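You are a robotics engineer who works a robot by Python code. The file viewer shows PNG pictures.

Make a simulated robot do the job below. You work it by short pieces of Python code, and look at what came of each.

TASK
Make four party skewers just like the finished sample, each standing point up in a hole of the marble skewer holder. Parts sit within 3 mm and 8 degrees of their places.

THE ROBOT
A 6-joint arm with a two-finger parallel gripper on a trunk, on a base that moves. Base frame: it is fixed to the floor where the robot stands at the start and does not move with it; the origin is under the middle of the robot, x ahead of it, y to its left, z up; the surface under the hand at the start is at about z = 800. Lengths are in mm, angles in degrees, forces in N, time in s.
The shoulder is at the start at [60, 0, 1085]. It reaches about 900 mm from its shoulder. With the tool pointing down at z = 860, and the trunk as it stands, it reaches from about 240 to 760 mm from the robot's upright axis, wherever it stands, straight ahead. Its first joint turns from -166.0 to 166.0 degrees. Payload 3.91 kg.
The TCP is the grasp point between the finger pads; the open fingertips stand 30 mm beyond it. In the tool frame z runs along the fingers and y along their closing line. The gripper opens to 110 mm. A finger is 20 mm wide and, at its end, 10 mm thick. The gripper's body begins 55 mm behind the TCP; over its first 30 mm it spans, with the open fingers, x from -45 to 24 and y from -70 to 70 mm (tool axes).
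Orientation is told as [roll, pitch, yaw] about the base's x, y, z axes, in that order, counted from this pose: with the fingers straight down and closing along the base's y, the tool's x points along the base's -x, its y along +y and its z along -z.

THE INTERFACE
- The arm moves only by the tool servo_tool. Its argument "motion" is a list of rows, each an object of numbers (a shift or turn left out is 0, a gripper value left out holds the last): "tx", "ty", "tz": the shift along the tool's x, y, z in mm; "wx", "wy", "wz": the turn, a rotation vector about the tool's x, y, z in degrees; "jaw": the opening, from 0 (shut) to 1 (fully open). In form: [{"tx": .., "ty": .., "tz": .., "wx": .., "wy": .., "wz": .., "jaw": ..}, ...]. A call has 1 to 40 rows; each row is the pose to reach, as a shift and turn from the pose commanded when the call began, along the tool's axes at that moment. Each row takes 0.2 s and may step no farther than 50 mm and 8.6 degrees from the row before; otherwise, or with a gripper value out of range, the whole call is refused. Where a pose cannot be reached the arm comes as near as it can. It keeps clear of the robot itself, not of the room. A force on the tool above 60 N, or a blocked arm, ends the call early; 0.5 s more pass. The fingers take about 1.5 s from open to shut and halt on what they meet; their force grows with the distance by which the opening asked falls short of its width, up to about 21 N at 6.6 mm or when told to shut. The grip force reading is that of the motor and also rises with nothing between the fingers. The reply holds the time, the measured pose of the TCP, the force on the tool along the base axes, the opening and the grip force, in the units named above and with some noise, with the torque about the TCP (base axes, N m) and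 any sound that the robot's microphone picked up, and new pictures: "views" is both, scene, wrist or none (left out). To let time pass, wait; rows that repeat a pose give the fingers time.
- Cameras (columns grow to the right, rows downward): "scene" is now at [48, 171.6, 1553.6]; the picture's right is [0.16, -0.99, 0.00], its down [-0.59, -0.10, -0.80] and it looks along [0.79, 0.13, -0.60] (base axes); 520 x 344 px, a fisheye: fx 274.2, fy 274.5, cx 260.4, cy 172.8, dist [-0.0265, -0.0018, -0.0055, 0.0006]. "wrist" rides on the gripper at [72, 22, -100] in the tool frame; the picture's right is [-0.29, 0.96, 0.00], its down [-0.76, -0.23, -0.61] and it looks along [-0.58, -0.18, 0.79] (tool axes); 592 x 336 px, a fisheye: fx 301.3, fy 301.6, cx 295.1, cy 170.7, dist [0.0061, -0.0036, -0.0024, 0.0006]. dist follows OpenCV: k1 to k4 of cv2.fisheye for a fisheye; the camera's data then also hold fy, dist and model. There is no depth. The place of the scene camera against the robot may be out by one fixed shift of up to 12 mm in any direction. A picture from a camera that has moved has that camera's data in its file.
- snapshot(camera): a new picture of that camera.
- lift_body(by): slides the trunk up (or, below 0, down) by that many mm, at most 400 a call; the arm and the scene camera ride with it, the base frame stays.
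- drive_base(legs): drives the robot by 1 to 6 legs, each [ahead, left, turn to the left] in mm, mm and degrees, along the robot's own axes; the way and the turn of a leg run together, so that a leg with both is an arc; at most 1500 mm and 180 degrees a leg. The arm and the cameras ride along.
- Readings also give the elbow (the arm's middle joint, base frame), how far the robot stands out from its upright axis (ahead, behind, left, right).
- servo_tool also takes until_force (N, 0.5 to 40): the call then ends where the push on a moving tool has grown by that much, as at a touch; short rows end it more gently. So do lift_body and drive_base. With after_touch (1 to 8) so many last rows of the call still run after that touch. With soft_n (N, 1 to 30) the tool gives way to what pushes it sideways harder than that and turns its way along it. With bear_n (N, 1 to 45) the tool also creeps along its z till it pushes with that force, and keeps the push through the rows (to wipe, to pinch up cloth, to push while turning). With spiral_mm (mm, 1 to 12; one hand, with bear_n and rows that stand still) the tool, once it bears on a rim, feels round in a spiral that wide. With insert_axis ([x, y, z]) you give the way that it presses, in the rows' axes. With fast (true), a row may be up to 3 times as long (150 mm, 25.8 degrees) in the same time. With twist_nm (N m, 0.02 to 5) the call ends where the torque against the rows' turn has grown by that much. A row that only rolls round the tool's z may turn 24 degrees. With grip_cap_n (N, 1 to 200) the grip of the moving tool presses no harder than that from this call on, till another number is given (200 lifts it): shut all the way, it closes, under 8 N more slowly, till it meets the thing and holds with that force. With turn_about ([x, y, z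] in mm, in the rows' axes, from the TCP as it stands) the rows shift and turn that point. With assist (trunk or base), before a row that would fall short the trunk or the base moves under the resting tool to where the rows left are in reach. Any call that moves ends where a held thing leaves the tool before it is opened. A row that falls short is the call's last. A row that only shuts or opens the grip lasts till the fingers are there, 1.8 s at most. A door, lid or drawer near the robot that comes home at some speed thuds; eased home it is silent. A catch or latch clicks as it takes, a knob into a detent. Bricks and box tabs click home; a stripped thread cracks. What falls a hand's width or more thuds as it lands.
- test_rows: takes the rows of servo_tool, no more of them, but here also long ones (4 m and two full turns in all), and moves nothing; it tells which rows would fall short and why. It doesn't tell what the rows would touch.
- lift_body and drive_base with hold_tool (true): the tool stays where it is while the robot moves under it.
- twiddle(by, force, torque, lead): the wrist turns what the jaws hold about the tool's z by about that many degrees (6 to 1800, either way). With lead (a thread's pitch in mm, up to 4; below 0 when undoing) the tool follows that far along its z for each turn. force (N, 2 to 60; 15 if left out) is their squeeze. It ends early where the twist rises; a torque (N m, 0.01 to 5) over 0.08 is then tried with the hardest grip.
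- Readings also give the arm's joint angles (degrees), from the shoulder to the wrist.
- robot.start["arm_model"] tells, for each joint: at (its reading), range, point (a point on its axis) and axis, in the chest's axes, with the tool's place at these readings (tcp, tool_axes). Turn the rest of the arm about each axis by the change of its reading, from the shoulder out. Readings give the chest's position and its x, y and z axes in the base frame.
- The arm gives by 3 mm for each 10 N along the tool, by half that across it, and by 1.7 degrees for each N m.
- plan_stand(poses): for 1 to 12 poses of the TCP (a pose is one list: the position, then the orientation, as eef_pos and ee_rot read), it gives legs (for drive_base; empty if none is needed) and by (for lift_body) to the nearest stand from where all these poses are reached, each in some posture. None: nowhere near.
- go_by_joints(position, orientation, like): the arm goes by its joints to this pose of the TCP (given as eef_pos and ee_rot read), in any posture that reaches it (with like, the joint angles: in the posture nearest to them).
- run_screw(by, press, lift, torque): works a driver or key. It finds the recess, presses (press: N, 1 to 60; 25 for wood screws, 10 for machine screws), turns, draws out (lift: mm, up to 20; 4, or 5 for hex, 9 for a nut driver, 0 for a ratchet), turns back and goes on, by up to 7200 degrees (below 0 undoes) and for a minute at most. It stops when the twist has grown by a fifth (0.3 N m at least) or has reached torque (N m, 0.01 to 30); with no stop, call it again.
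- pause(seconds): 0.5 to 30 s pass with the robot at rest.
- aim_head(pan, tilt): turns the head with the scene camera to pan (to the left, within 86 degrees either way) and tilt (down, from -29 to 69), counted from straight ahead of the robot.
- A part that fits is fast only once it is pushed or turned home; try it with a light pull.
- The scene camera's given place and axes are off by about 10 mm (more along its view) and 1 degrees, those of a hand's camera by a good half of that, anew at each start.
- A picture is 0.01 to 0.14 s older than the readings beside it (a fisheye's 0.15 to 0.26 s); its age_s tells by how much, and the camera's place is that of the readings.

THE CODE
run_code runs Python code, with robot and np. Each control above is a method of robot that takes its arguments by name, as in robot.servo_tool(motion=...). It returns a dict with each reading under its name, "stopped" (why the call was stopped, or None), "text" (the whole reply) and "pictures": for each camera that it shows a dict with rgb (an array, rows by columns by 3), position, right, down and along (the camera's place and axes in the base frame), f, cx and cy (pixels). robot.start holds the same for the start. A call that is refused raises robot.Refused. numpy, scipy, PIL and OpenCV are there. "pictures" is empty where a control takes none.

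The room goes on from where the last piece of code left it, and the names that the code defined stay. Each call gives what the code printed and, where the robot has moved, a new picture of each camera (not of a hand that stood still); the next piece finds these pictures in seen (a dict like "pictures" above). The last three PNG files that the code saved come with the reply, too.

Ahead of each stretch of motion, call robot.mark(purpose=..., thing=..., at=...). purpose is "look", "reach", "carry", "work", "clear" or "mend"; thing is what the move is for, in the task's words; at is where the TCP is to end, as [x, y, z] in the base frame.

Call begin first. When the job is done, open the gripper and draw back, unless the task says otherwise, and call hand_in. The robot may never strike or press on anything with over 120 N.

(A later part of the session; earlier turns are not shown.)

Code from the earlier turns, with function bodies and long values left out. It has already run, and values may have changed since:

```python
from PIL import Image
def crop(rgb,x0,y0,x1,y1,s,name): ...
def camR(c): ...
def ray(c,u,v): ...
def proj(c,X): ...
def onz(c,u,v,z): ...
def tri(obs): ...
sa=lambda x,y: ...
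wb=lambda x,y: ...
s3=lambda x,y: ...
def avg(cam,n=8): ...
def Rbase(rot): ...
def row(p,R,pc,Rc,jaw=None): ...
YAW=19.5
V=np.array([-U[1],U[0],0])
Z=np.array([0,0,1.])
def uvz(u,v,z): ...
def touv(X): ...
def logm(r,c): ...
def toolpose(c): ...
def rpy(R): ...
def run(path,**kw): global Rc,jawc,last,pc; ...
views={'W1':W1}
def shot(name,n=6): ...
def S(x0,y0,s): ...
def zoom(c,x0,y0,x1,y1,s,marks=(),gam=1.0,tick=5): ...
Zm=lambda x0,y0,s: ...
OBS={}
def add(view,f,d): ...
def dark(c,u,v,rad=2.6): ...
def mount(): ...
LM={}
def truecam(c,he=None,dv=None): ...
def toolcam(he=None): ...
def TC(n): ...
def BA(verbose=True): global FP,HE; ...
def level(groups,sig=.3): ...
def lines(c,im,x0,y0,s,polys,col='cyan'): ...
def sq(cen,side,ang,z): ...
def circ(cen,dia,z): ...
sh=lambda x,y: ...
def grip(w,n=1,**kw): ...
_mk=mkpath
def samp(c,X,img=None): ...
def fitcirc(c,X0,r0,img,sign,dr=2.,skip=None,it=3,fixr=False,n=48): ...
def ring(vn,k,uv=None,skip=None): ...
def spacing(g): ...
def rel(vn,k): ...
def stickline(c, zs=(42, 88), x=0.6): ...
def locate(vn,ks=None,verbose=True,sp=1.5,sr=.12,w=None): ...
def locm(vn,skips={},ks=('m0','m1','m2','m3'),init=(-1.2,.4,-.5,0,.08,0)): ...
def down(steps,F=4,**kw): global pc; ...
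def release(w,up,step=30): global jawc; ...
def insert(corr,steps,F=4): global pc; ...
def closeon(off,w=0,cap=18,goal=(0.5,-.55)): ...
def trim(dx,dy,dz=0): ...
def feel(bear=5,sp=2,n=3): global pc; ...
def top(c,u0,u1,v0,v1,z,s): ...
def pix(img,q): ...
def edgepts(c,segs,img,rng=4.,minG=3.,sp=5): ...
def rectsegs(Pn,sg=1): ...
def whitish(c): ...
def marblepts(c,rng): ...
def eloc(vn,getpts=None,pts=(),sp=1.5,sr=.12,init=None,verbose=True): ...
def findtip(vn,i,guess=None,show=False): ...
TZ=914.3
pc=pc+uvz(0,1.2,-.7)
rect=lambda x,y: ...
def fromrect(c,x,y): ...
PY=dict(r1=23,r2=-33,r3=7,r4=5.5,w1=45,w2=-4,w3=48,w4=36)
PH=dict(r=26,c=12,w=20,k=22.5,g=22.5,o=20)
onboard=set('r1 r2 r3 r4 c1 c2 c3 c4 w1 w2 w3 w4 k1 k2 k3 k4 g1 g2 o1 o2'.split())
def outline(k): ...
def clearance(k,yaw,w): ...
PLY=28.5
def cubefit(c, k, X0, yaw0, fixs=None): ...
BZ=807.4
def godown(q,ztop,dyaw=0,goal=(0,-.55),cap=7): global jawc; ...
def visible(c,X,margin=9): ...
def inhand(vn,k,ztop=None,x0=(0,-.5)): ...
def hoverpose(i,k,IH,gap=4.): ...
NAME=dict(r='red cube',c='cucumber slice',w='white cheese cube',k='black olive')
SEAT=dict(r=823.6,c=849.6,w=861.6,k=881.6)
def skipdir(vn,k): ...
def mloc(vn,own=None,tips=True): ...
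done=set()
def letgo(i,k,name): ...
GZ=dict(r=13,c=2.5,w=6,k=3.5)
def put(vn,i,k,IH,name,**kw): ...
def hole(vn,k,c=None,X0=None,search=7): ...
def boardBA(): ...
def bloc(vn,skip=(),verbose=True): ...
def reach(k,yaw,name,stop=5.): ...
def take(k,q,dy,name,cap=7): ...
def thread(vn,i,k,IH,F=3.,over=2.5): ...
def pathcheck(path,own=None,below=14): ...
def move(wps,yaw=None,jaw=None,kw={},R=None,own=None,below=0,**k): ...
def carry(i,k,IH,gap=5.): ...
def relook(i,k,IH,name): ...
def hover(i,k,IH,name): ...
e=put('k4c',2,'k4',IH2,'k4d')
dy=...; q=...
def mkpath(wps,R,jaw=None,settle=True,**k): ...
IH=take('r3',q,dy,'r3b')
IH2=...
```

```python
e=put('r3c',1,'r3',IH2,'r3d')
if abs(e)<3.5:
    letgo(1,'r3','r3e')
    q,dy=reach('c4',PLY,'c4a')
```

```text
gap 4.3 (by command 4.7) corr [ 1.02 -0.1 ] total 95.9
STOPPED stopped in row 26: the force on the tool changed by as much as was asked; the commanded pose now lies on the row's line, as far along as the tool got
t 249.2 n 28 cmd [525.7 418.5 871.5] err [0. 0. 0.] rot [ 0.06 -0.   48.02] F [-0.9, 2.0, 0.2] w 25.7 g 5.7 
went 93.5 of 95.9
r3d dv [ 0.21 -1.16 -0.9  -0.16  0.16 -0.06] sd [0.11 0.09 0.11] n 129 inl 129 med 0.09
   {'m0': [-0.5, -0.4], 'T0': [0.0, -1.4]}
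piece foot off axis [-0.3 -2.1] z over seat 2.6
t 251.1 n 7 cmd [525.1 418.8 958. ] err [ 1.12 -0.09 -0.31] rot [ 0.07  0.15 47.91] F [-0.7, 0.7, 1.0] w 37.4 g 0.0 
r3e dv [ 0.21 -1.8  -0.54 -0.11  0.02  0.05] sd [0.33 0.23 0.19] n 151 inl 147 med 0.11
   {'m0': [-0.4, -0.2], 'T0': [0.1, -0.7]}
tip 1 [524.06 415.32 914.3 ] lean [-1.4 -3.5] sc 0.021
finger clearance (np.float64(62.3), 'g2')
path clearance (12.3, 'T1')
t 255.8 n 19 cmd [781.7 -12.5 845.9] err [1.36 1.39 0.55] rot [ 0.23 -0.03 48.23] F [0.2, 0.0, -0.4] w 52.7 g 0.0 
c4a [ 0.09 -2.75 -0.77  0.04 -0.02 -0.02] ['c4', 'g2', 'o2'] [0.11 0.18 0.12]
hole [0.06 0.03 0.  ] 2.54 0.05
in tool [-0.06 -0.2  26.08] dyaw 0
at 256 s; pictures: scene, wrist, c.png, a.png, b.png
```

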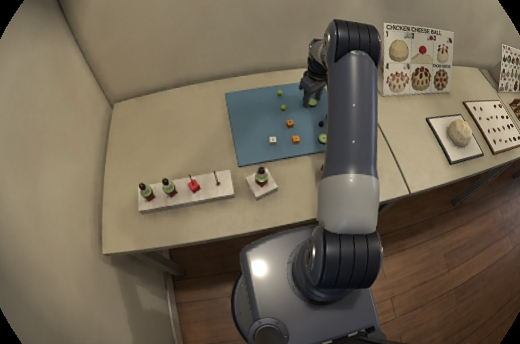

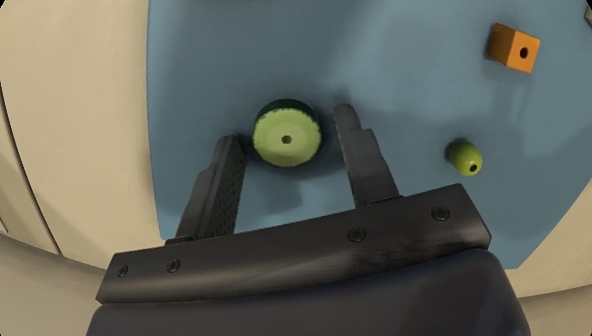

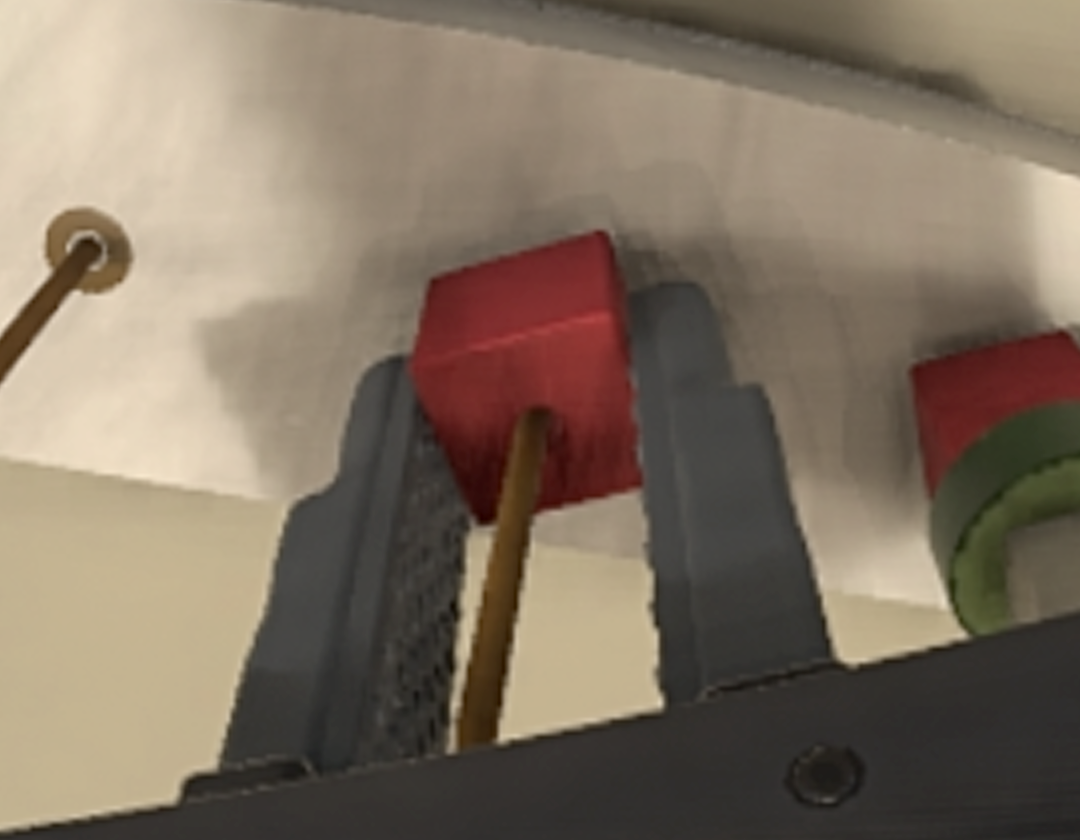

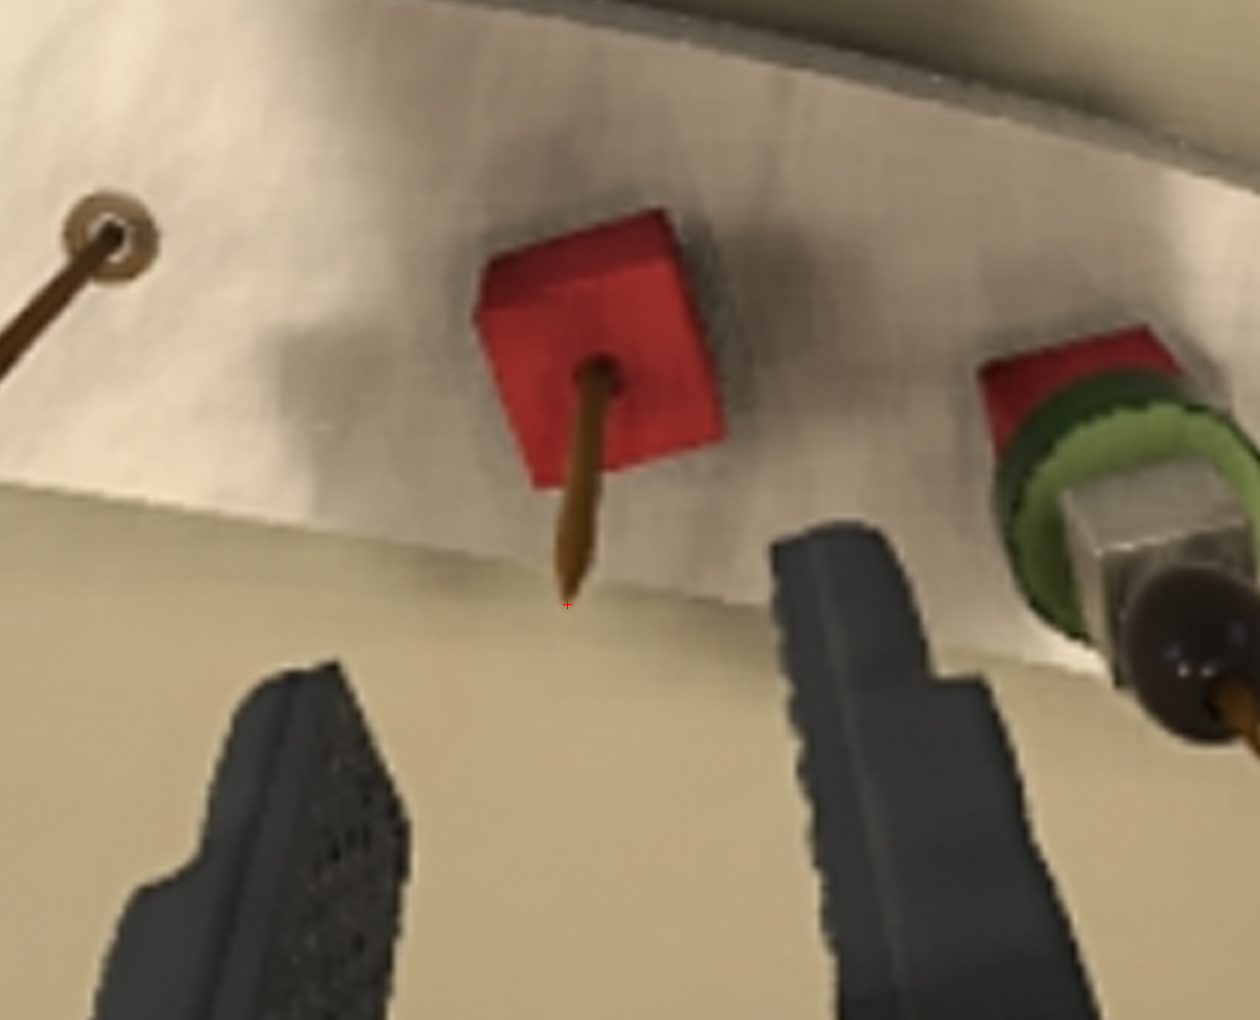

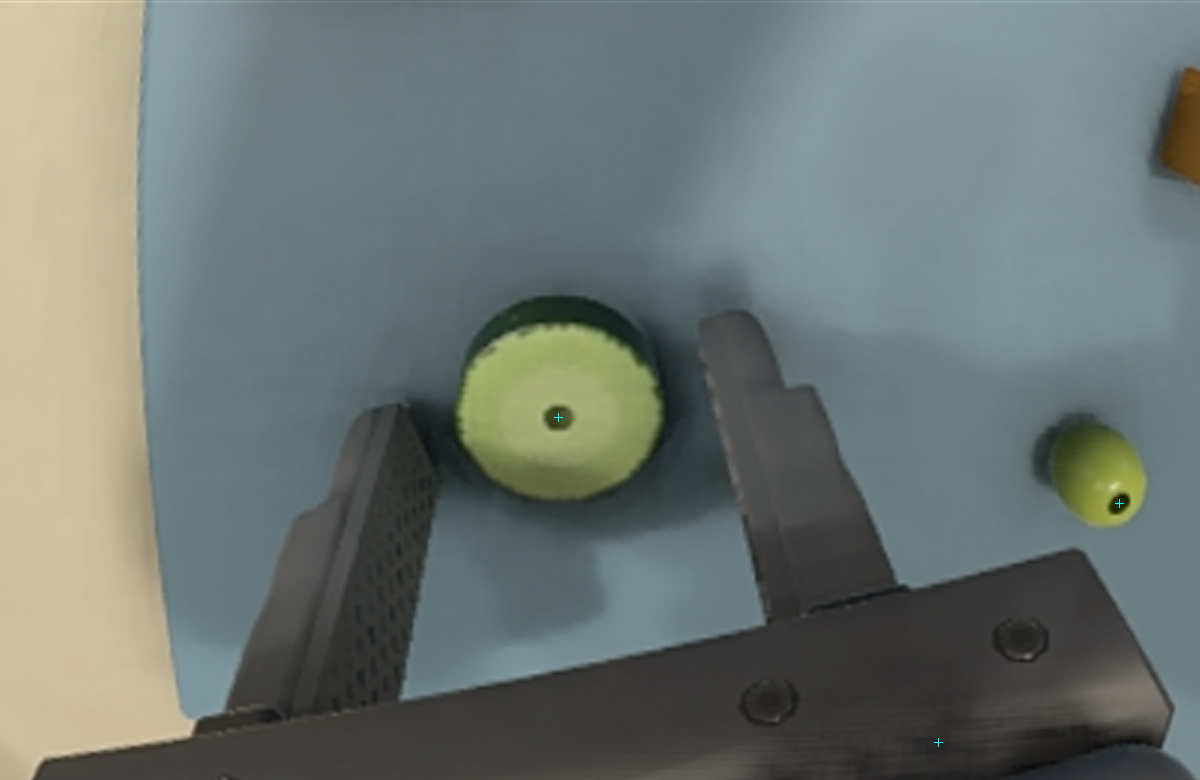

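```python
ims=[]
for v,i in(('r1e',3),('r2e',2),('r3e',1)):
    cc=TC(v);X2,yw,s_,n=cubefit(cc,'r1',LM['m%d'%i]+Z*26,PLY);print(v,touv(X2-LM['m%d'%i]).round(2),round(yw,1),round(s_,2),n)
    cen=touv(X2);ims.append(np.array(lines(cc,zoom(cc,260,48,318,130,8,gam=.8),260,48,8,[sq(cen,25.8,yw,823.6),sq(cen,25.8,yw,849.6)])))
Image.fromarray(np.concatenate(ims,1)).save('c.png')
IH=take('c4',q,0,'c4b')
if 32<last['gripper_width']<39: IH2=hover(1,'c4',IH,'c4c')
cc=TC('c4c');zoom(cc,250,50,330,140,8,gam=.8,marks=[(*proj(cc,LM['m1']+(LM['T1']-LM['m1'])*t),'cyan') for t in(.3,.4,.5,.6,.7,1)]).save('b.png')
```

```text
r1e [-1.19  0.09 26.  ] 28.5 25.48 33
r2e [-0.14 -0.57 26.  ] 28.7 25.56 33
r3e [-0.65 -0.48 26.  ] 30.3 25.48 35
t 257.9 n 3 cmd [781.6 -12.1 841.3] err [ 2.7  -0.37  1.26] rot [ 0.16 -0.03 48.17] F [0.1, 0.1, 0.8] w 34.8 g 6.0 
c4b [-1.72 -1.16 -0.54  0.02 -0.06  0.09] ['g2', 'o2'] [0.17 0.15]
in hand [ 0.3  -0.51 22.43] r 2.65 e 0.09
z by y 22.4
in hand [ 0.32 -0.51 22.4 ] r 2.65 e 0.09
path clearance (16.2, 'T0')
STOPPED stopped in row 8: the held thing left the tool; the commanded pose is now the measured one
t 259.8 n 20 cmd [728.1  81.7 913.7] err [0. 0. 0.] rot [-0.33  0.   48.07] F [-0.5, 0.0, 0.3] w 17.0 g 0.0 
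Traceback (most recent call last):
  File "code53", line 6, in mloc
    eloc(vn,verbose=False);pts=[];c=TC(vn)
    ~~~~^^^^^^^^^^^^^^^^^^
  File "code47", line 38, in eloc
    s=least_squares(f,VP[vn],loss='cauchy',f_scale=2. if rng>5 else 1.2);VP[vn]=s.x
  File "code47", line 35, in f
    c=truecam(views[vn],HE,dv);o=[dv[:3]/sp,dv[3:]/sr,((proj(c,X)-q)*n).sum(1)/.5]
                                                        ~~~~^^^^^
  File "code2", line 14, in proj
    X=np.asarray(X,float); q=(X-c['position'])@camR(c); k=c['dist']
                              ~^~~~~~~~~~~~~~
ValueError: operands could not be broadcast together with shapes (0,) (3,)
at 260 s; pictures: scene, wrist, c.png, b.png
```

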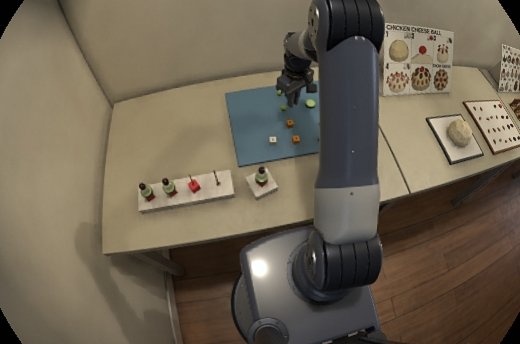

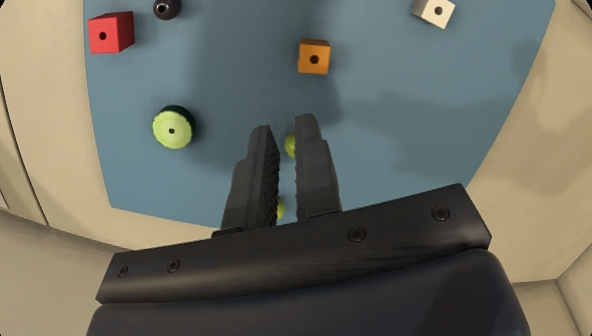

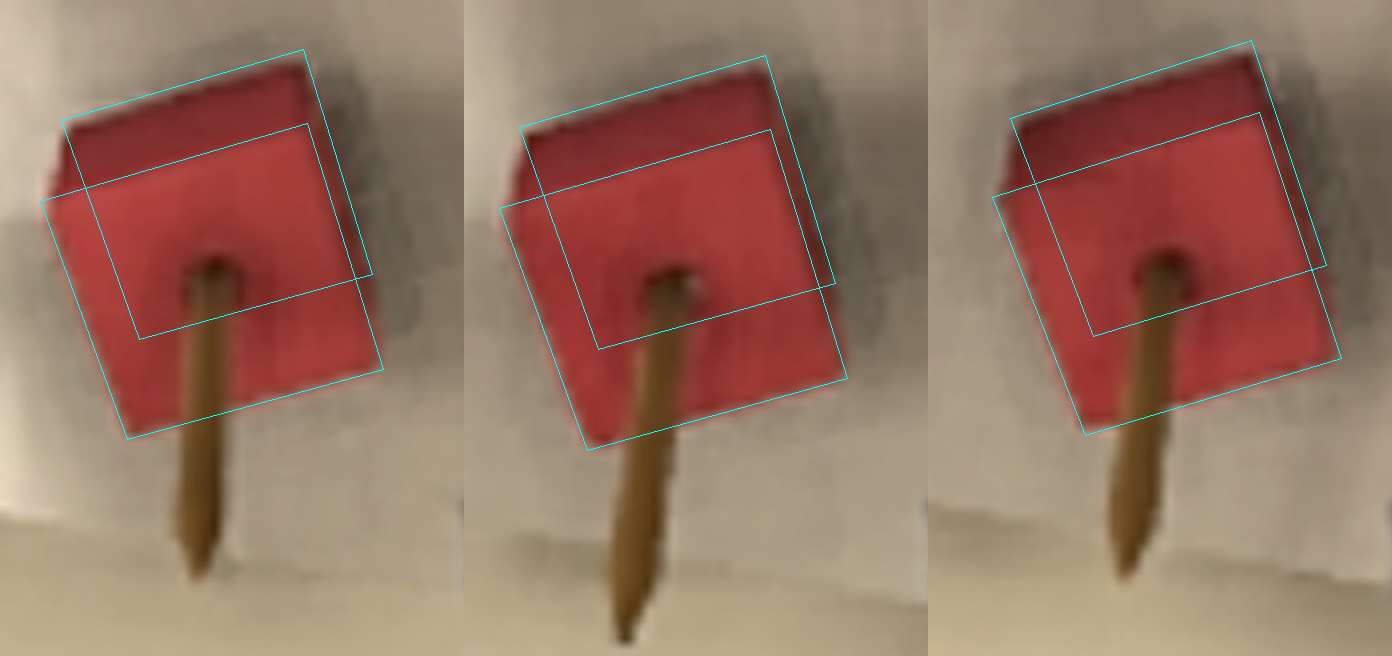

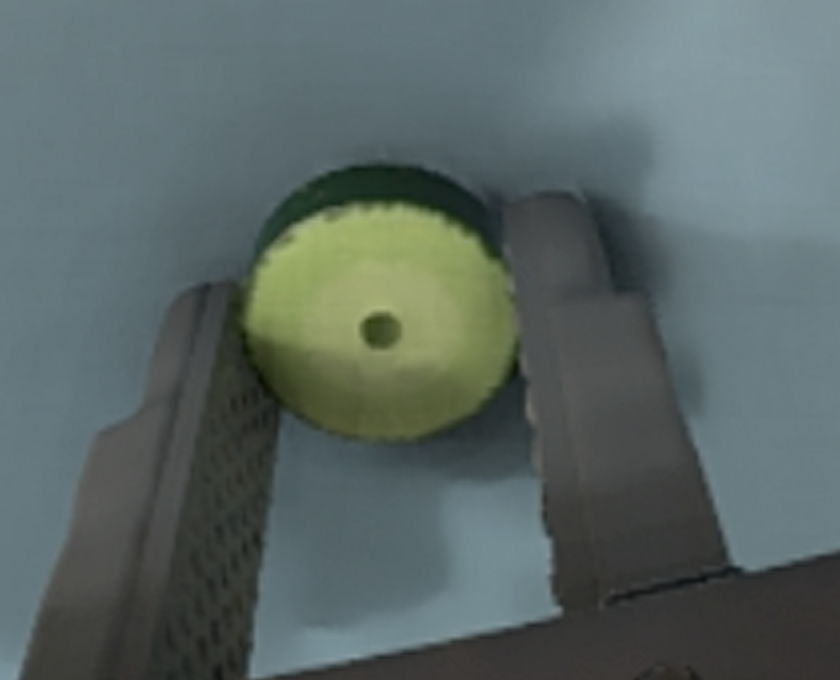

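```python
print(last['text'])
onboard.add('c4');c=views['c4c'];bloc('c4c',skip=['c4']);cc=TC('c4c')
X,r_,e=hole('c4c','c4',search=14);print(touv(X),touv(X-LM['c4']),r_,e,touv(cc['tp']),rpy(cc['tR']))
zoom(c,60,0,480,240,3.3,marks=[proj(cc,LM[k]) for k in onboard]+[(*proj(cc,X),'red')],gam=.8).save('a.png')
ims=[np.array(zoom(views[v],235,90,340,185,4,gam=.6)) for v in('c3b','c2b','c4b')];Image.fromarray(np.concatenate(ims,1)).save('b.png')
```

```text
time_s: 259.8
eef_pos: [658.5, 319.1, 914.5]
ee_rot: [-0.4, 0.1, 48.2]
ft_force: [-0.5, 0.0, 0.3]
ft_torque: [-0.01, 0.02, 0.02]
gripper_width: 17.0
grip_force: 0.0
joint angles: [7.3, 50.2, 0.0, 75.6, -0.4, 54.0, -35.4]
elbow: [404.1, 264.0, 1340.7]
joints allow a turn about the tool's z of: [200.0, -130.0]
trunk travel left (down, up): [-525.0, 65.0]
robot x, y, heading: [94.4, 188.5, 19.8]
stands out: [621.0, 296.0, 296.0, 296.0]
chest position: [97.3, 187.7, 1085.5]
chest axes: [[0.9415, 0.337, -0.0011], [-0.337, 0.9415, -0.0003], [0.0009, 0.0007, 1.0]]
head pan, tilt: [-12.0, 62.0]
stopped in row 8: the held thing left the tool; the commanded pose is now the measured one
c4c [-0.   -0.66 -1.04 -0.05 -0.05 -0.03] ['o2', 'r4', 'w2'] [0.2  0.11 0.17]
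[777.486  -6.75  819.604] [-4.778  7.01   0.   ] 2.5032497510192604 0.10502676433967495 [726.962  79.798 913.546] [-0.417  0.045 47.97 ]
at 260 s; pictures: a.png, b.png
```

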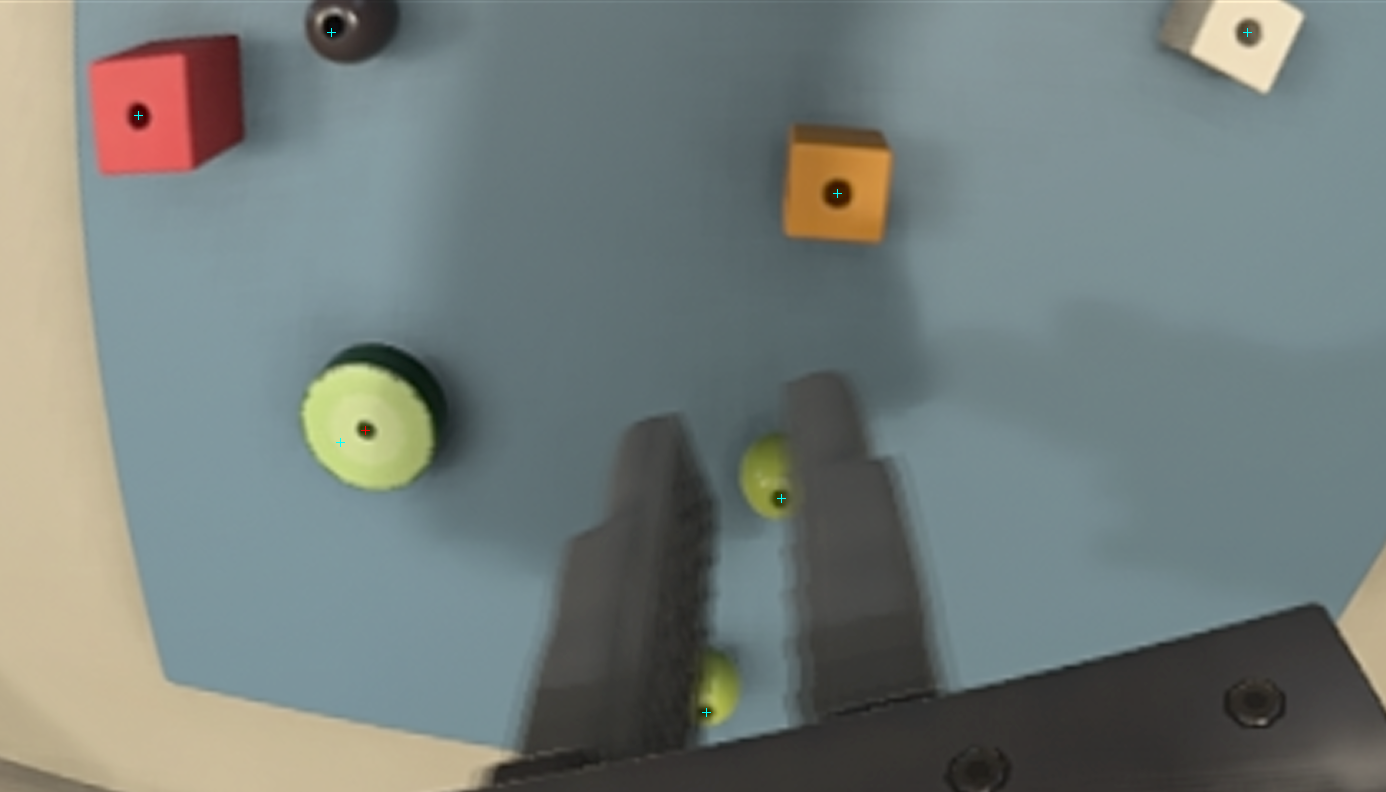

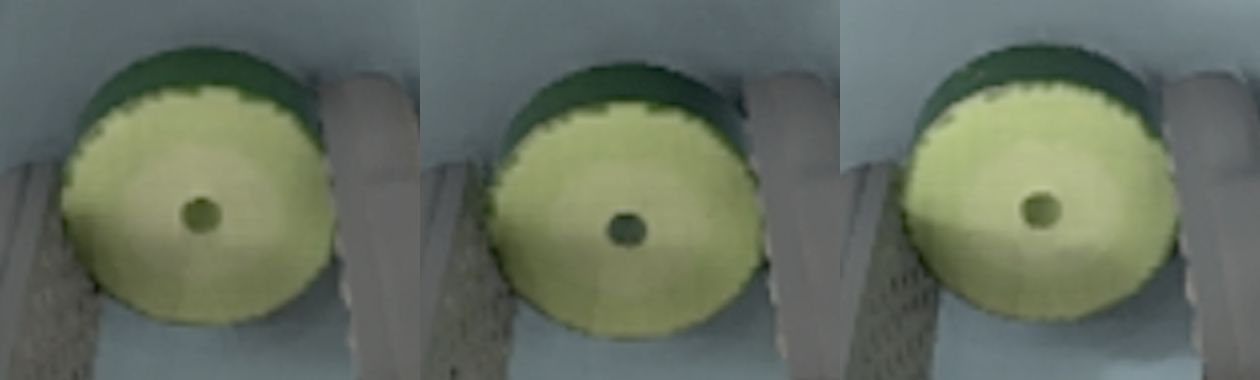

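```python
for kk in [kk for kk in OBS if kk[1]=='c4']:OBS.pop(kk)
LM['c4']=X.copy();X2,r_,e=hole('c4c','k2',search=4);print(touv(X2-LM['k2']),r_,e)
if e<.15:LM['k2']=X2
pc=(pc+np.array(last['eef_pos']))/2;Rc=Rbase([-.36,.05,48.1]);jawc=17/110
GZ['c']=1.2
g=touv(LM['c4']);z=BZ+30+GZ['c'];tgt=uvz(g[0]-.6,g[1]+1.3,z+6)
robot.mark(purpose='mend',thing=NAME['c'],at=[float(x) for x in uvz(g[0],g[1],z)])
r=move([tgt+Z*58,tgt],yaw=PLY,jaw=53,rad=28,step=30,jspan=(0,.4))
def measure(k,yaw,name):
    c=shot(name);bloc(name);cc=TC(name);yw=None
    X,r_,e=hole(name,k,search=4);print('hole',touv(X-LM[k]).round(2),round(r_,2),round(e,2))
    if k[0] in'rw':
        X2,yw,s_,n=cubefit(cc,k,X,yaw);print('cube',touv(X2-X).round(2),round(yw,1),round(s_,2),n)
    q=cc['tR'].T@(X-cc['tp']);dy=0 if yw is None else yw+YAW-rpy(cc['tR'])[2];print('in tool',q.round(2),'dyaw',round(dy,1))
    zoom(c,100,0,500,260,3,marks=[proj(cc,LM[k]) for k in onboard],gam=.8).save('a.png');return q,dy
q,dy=measure('c4',PLY,'c4f')
IH=take('c4',q,0,'c4g',cap=10);print(last['ft_force'])
```

```text
[-1.241  0.363  0.   ] 2.0849694124235953 0.060039113505423236
path clearance (191.5, 'sample')
t 262.5 n 9 cmd [776.9  -5.5 844.6] err [-0.69 -0.08  0.53] rot [-0.08 -0.   48.16] F [-0.7, -0.7, 0.2] w 53.3 g 0.0 
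c4f [-0.07 -1.93 -0.43  0.    0.02 -0.03] ['c4', 'o2'] [0.05 0.03]
hole [0.02 0.02 0.  ] 2.53 0.05
in tool [-2.06 -0.41 25.1 ] dyaw 0
t 264.4 n 3 cmd [778.6  -4.3 838.7] err [ 0.47 -1.74  2.11] rot [-0.01 -0.08 48.13] F [-0.3, -1.0, 7.0] w 34.7 g 10.1 
c4g [-1.02 -0.31  0.02 -0.    0.    0.01] ['o2'] [0.01]
in hand [ 0.77 -0.47 21.22] r 2.58 e 0.08
z by y 21.4
in hand [ 0.72 -0.48 21.3 ] r 2.59 e 0.08
[-0.3, -1.0, 7.0]
at 264 s; pictures: scene, wrist, a.png, b.png
```

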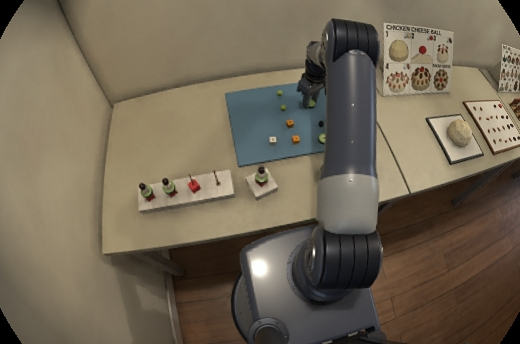

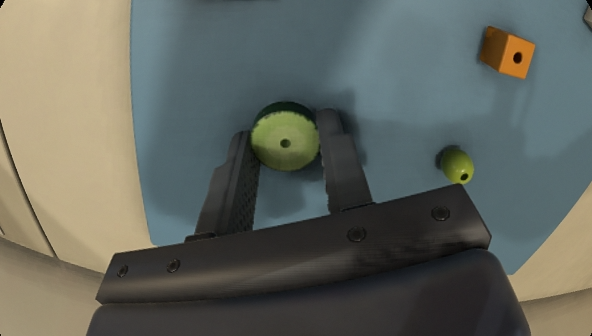

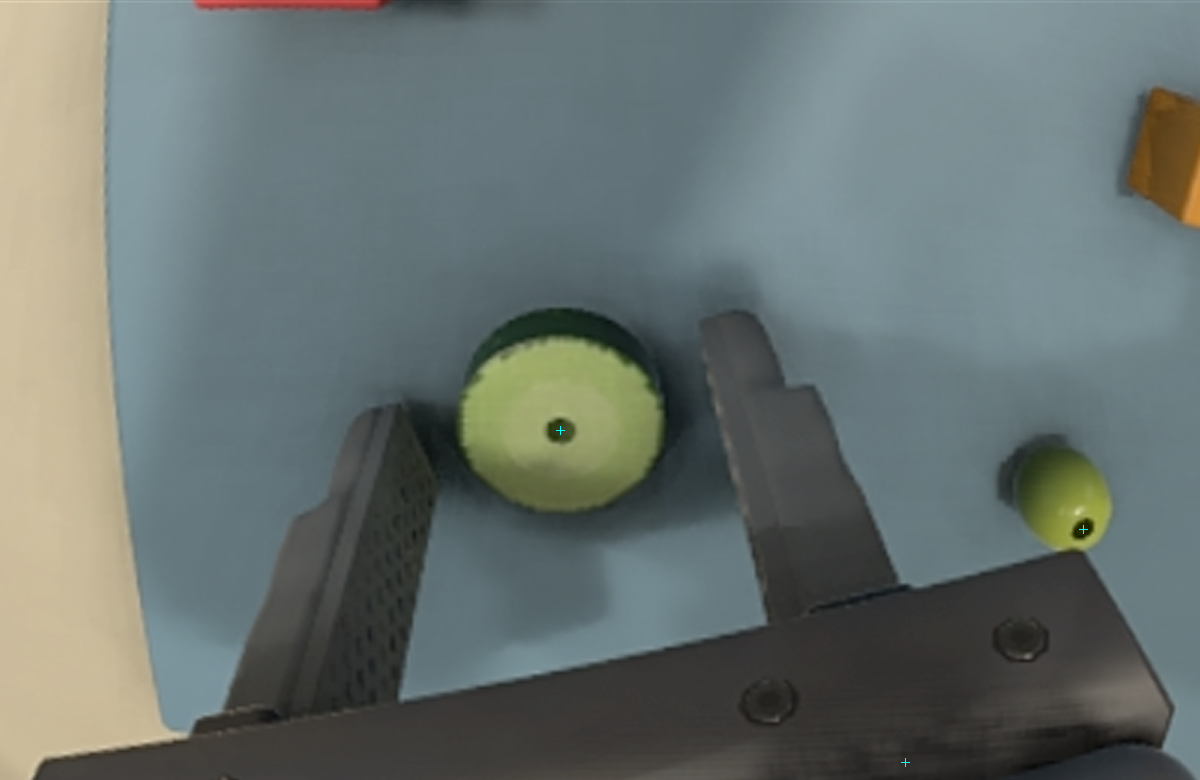

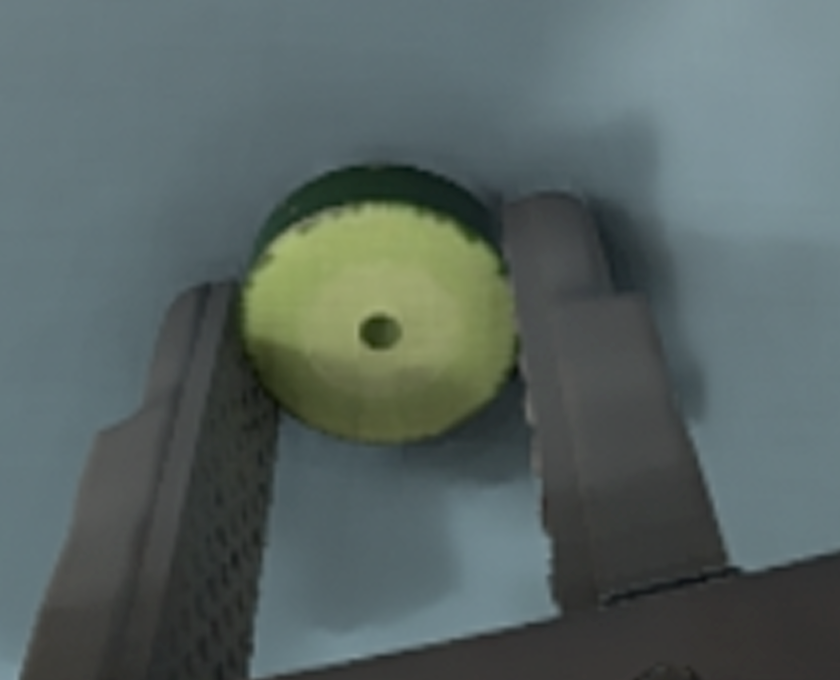

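```python
robot.mark(purpose='carry',thing=NAME['c'],at=[float(x) for x in uvz(525.4,418.8,883)])
r=move([pc+Z*14],step=6);c=shot('c4h');IH2=inhand('c4h','c4',IH[2],IH[:2])
ims=[np.array(zoom(views[v],235,90,340,185,6,gam=.6)) for v in('c4g','c4h')];Image.fromarray(np.concatenate(ims,1)).save('b.png')
```

```text
path clearance (264.5, 'sample')
t 265.6 n 5 cmd [778.6  -4.3 852.7] err [ 0.67 -1.48 -0.57] rot [-0.07  0.08 48.13] F [0.1, 0.1, -0.1] w 34.7 g 10.0 
in hand [ 0.73 -0.5  21.3 ] r 2.58 e 0.08
at 266 s; pictures: scene, wrist, b.png
```

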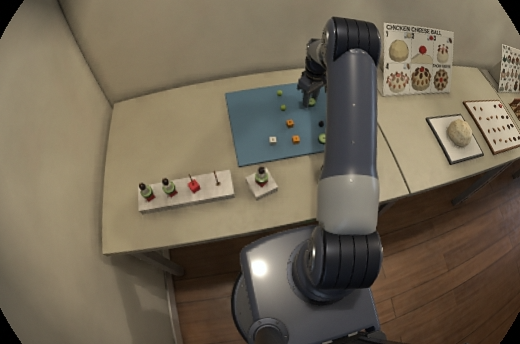

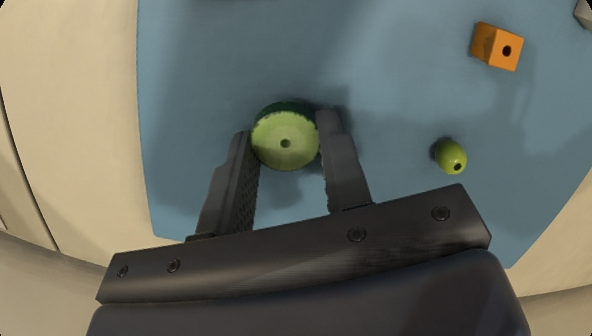

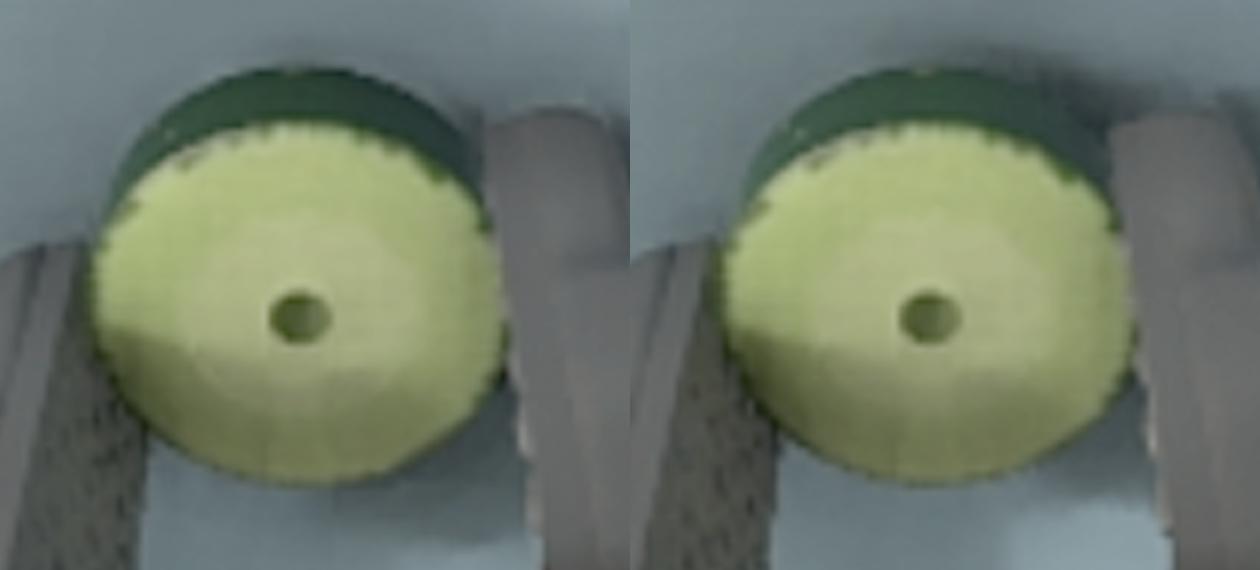

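```python
def carry(i,k,IH,gap=5.):
    hv,R=hoverpose(i,k,IH,gap)
    robot.mark(purpose='carry',thing=NAME[k[0]],at=[float(x) for x in hv-Z*(gap+915.2-SEAT[k[0]])])
    up=np.r_[pc[:2],895.];over=hv+Z*20
    d=(up-over)[:2];d/=np.linalg.norm(d);pre=over+np.r_[d*55,0]
    r=move([up,pre,over,hv],R=R,rad=24,step=30 if k[0]=='c' else 40,rspan=(.1,.8),own=i,below=max(IH[2]+PH[k[0]]-30,3.5))
    if r['stopped']:raise RuntimeError(r['stopped'])
    onboard.discard(k);return r
IH2=hover(1,'c4',IH,'c4c')
cc=TC('c4c');zoom(cc,250,50,330,140,8,gam=.8,marks=[(*proj(cc,LM['m1']+(LM['T1']-LM['m1'])*t),'cyan') for t in(.3,.4,.5,.6,.7,1)]).save('b.png')
```

```text
path clearance (16.3, 'T0')
t 271.8 n 27 cmd [524.5 416.1 953.5] err [-0.63 -0.92 -2.03] rot [-0.02 -0.05 48.16] F [-0.3, -0.1, -0.2] w 34.7 g 10.0 
c4c dv [ 0.25 -2.02  1.29 -0.09  0.05 -0.03] sd [0.23 0.16 0.19] n 138 inl 136 med 0.12
   {'m0': [-0.2, -0.2], 'T0': [0.0, -0.1]}
in hand [ 0.69 -0.47 21.3 ] r 2.58 e 0.08
tip in tool [-1.64  1.58 38.45]
at 272 s; pictures: scene, wrist, a.png, b.png
```

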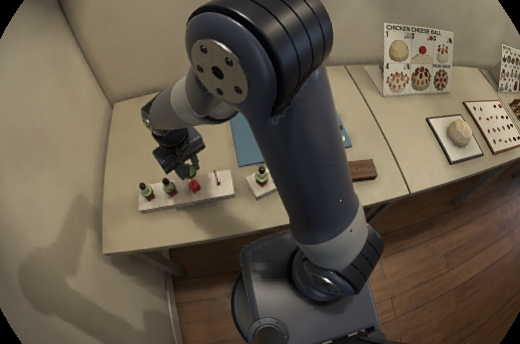

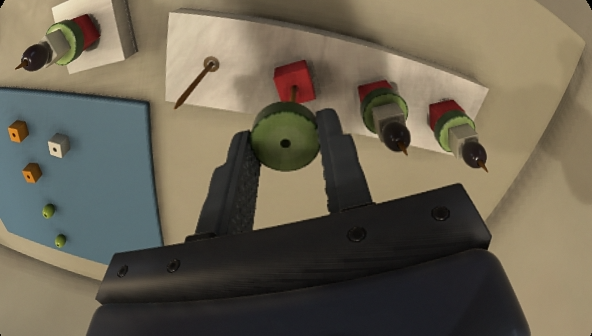

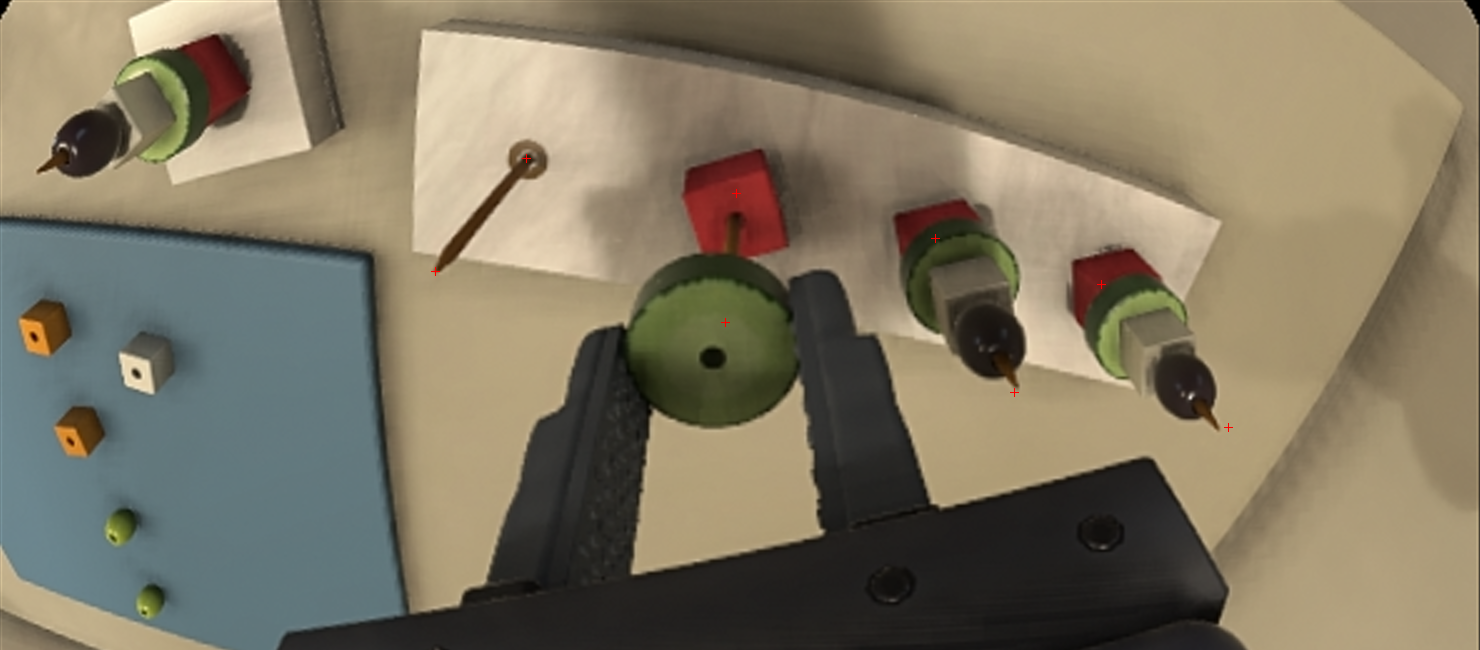

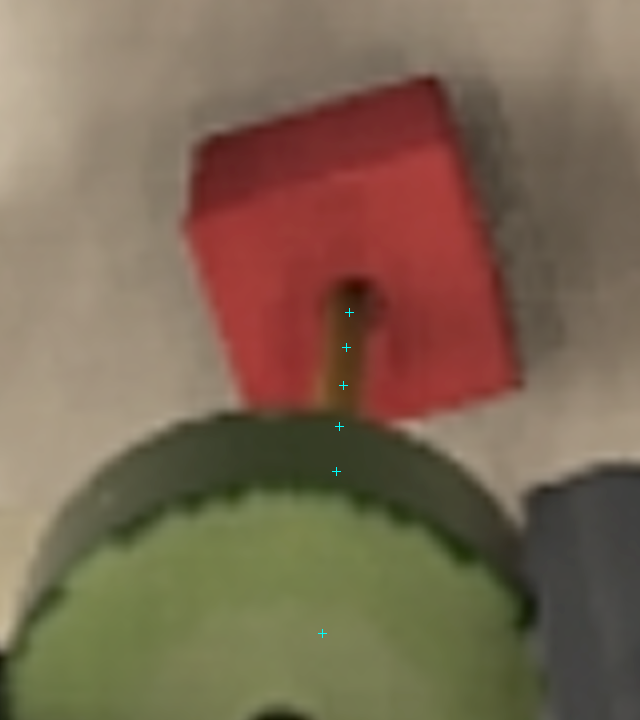

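```python
pc=pc+uvz(-.8,-2.0,-.2)
def thread(vn,i,k,IH,F=3.,over=2.5):
    T=LM['T%d'%i].copy();lean=LM['m%d'%i]-T;lean[2]=0;n=np.linalg.norm(lean)
    T=T+lean/max(n,1e-6)*min(.5,n*.2);lean=LM['m%d'%i]-T+.6*V;lean[2]=0
    c=TC(vn);q=c['tR'].T@(T-c['tp']);tipz=q[2]-(915.2-TZ);bot=IH[2]+PH[k[0]];gap=tipz-bot
    gapc=pc[2]-.3-bot-915.2
    corr=q[:2]-IH[:2];g2=min(gap,gapc+1);tot=g2+915.2-SEAT[k[0]]
    print('gap %.1f (by command %.1f) corr %s total %.1f'%(gap,gapc,corr.round(2),tot));gap=g2
    p0_=pc+Rc@np.array([corr[0],corr[1],0]);p0_[2]=pc[2]
    zs=[max(gap-3.5,.3)];zs+=[zs[0]+1.5,zs[0]+3.5,zs[0]+6,zs[0]+9,zs[0]+13]
    while zs[-1]<tot-11:zs.append(zs[-1]+min(5,tot-6-zs[-1]))
    zs+=list(np.linspace(zs[-1],tot+over,int(np.ceil((tot+over-zs[-1])/1.6))+1)[1:])
    path=[(p0_-Z*d+lean*np.clip((d-gap-4)/14,0,1),Rc.copy(),None) for d in zs];z0=pc[2]
    r=run(path,until_force=F)
    if r['stopped']:
        zz=(pc[2]+r['eef_pos'][2])/2;d=z0-zz;globals()['pc']=p0_-Z*d+lean*np.clip((d-gap-4)/14,0,1)
    print('went %.1f of %.1f'%(z0-pc[2],tot));return z0-pc[2]-tot
def pretrim(vn,i,k,IH):
    q=rel(vn,'T%d'%i);e=q[:2]-IH[:2]
    if np.hypot(*e)>2.2:
        trim(e[0],e[1],-1.);shot(vn);mloc(vn,i);print('tip in tool',rel(vn,'T%d'%i).round(2))
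pretrim('c4c',1,'c4',IH2)
e=put('c4c',1,'c4',IH2,'c4d')
if abs(e)<3.2:
    letgo(1,'c4','c4e')
    PY['w2']=cubefit(TC('w3a'),'w2',LM['w2'],-4)[1];print(PY['w2'])
    q,dy=reach('w2',PY['w2'],'w2a')
```

```text
t 272.3 n 2 cmd [524.7 417.  952.3] err [-0.23  0.55 -0.83] rot [-0.06  0.12 48.19] F [-0.8, 0.1, 0.0] w 34.7 g 9.3 
c4c dv [ 0.94 -4.53  0.65  0.04  0.01 -0.08] sd [0.23 0.16 0.19] n 138 inl 136 med 0.12
   {'m0': [-0.2, -0.2], 'T0': [0.0, -0.1]}
tip in tool [-1.35  1.99 37.82]
gap 3.6 (by command 3.5) corr [-2.42  2.78] total 69.2
STOPPED stopped in row 5: the force on the tool changed by as much as was asked; the commanded pose now lies on the row's line, as far along as the tool got
t 273.9 n 24 cmd [525.6 422.1 948.3] err [0. 0. 0.] rot [-0.03 -0.02 48.06] F [-0.4, 0.1, 0.9] w 34.7 g 9.9 
went 3.2 of 69.2
c4d dv [ 0.82 -1.94 -0.45 -0.07  0.1   0.05] sd [0.21 0.16 0.18] n 140 inl 136 med 0.13
   {'m0': [-0.2, -0.1], 'T0': [-0.0, -0.1]}
piece foot off axis [-0.2  0.4] z over seat 65.0
at 274 s; pictures: scene, wrist, c.png
```

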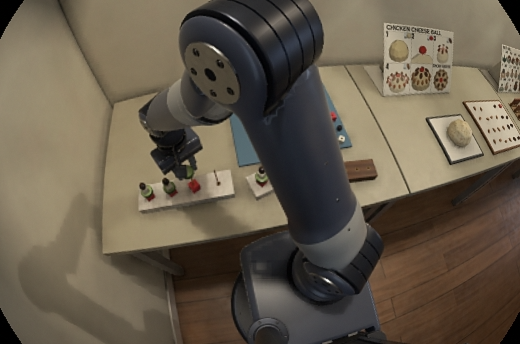

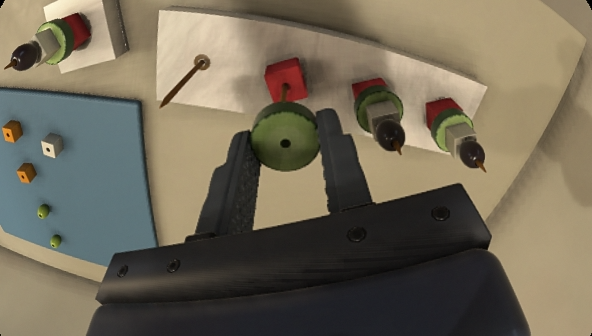

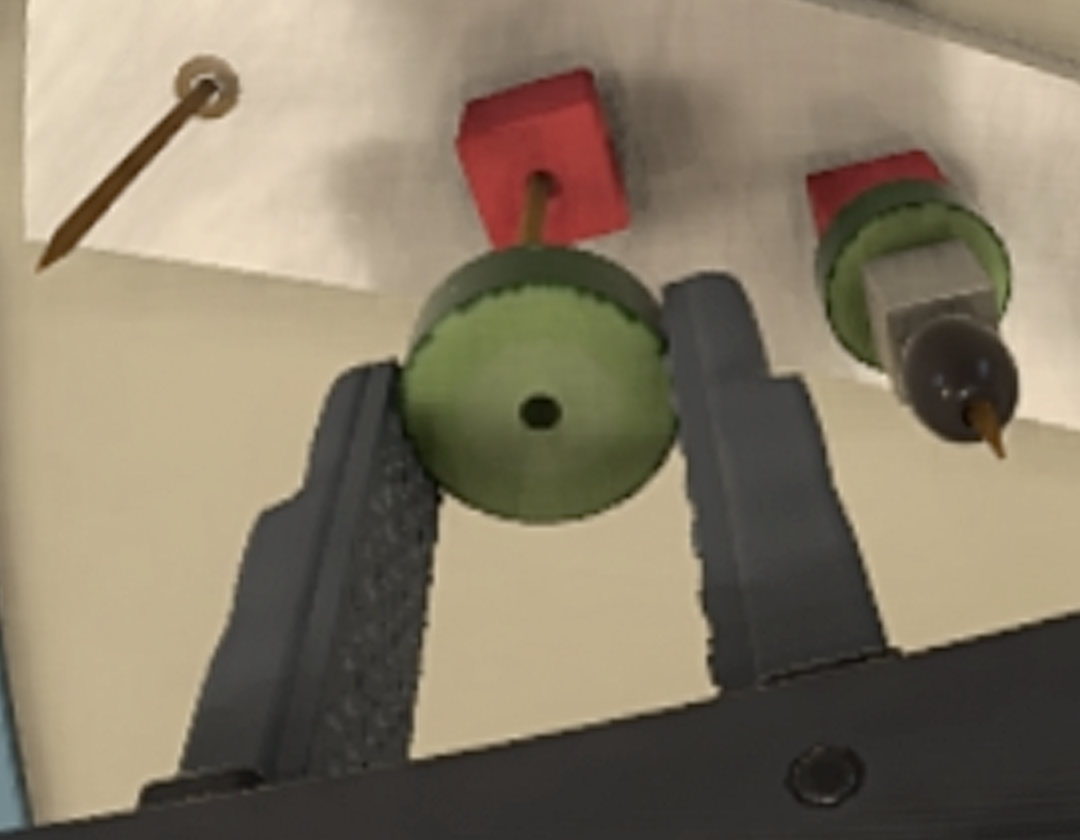

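```python
q=rel('c4d','T1');e=q[:2]-IH2[:2];print(e)
p=pc+Rc@np.array([e[0]*.88,e[1]*.88,0]);p[2]=pc[2]+2.5
robot.mark(purpose='mend',thing=NAME['c'],at=[float(x) for x in p])
r=run([(pc+Z*2.2,Rc.copy(),None),(p,Rc.copy(),None)])
IH3=relook(1,'c4',IH2,'c4i');cc=TC('c4i')
X=cc['tp']+cc['tR']@np.array([IH3[0],IH3[1],IH3[2]+12]);print(touv(X-LM['m1']))
ims=[]
for v in('r3e','c4d','c4i'):
    cc=TC(v);ims.append(np.array(zoom(cc,268,55,316,160,9,gam=.8,marks=[(*proj(cc,LM['m1']+(LM['T1']-LM['m1'])*t),'cyan') for t in(.3,.4,.5,.6,.7,1)])))
Image.fromarray(np.concatenate(ims,1)).save('c.png')
```

```text
[ 2.956 -2.848]
t 274.6 n 2 cmd [524.4 417.2 951.6] err [-0.47  1.43  0.38] rot [ 0.01 -0.16 48.16] F [-0.1, -0.3, 0.7] w 34.7 g 10.0 
c4i dv [ 0.82 -1.7  -1.97 -0.16  0.07 -0.04] sd [0.24 0.17 0.19] n 140 inl 135 med 0.12
   {'m0': [-0.2, -0.1], 'T0': [0.1, -0.1]}
in hand [ 0.68 -0.48 21.3 ] r 2.59 e 0.07
tip in tool [ 0.86 -1.22 35.71]
[-1.6   -2.729 92.933]
at 275 s; pictures: scene, wrist, c.png
```

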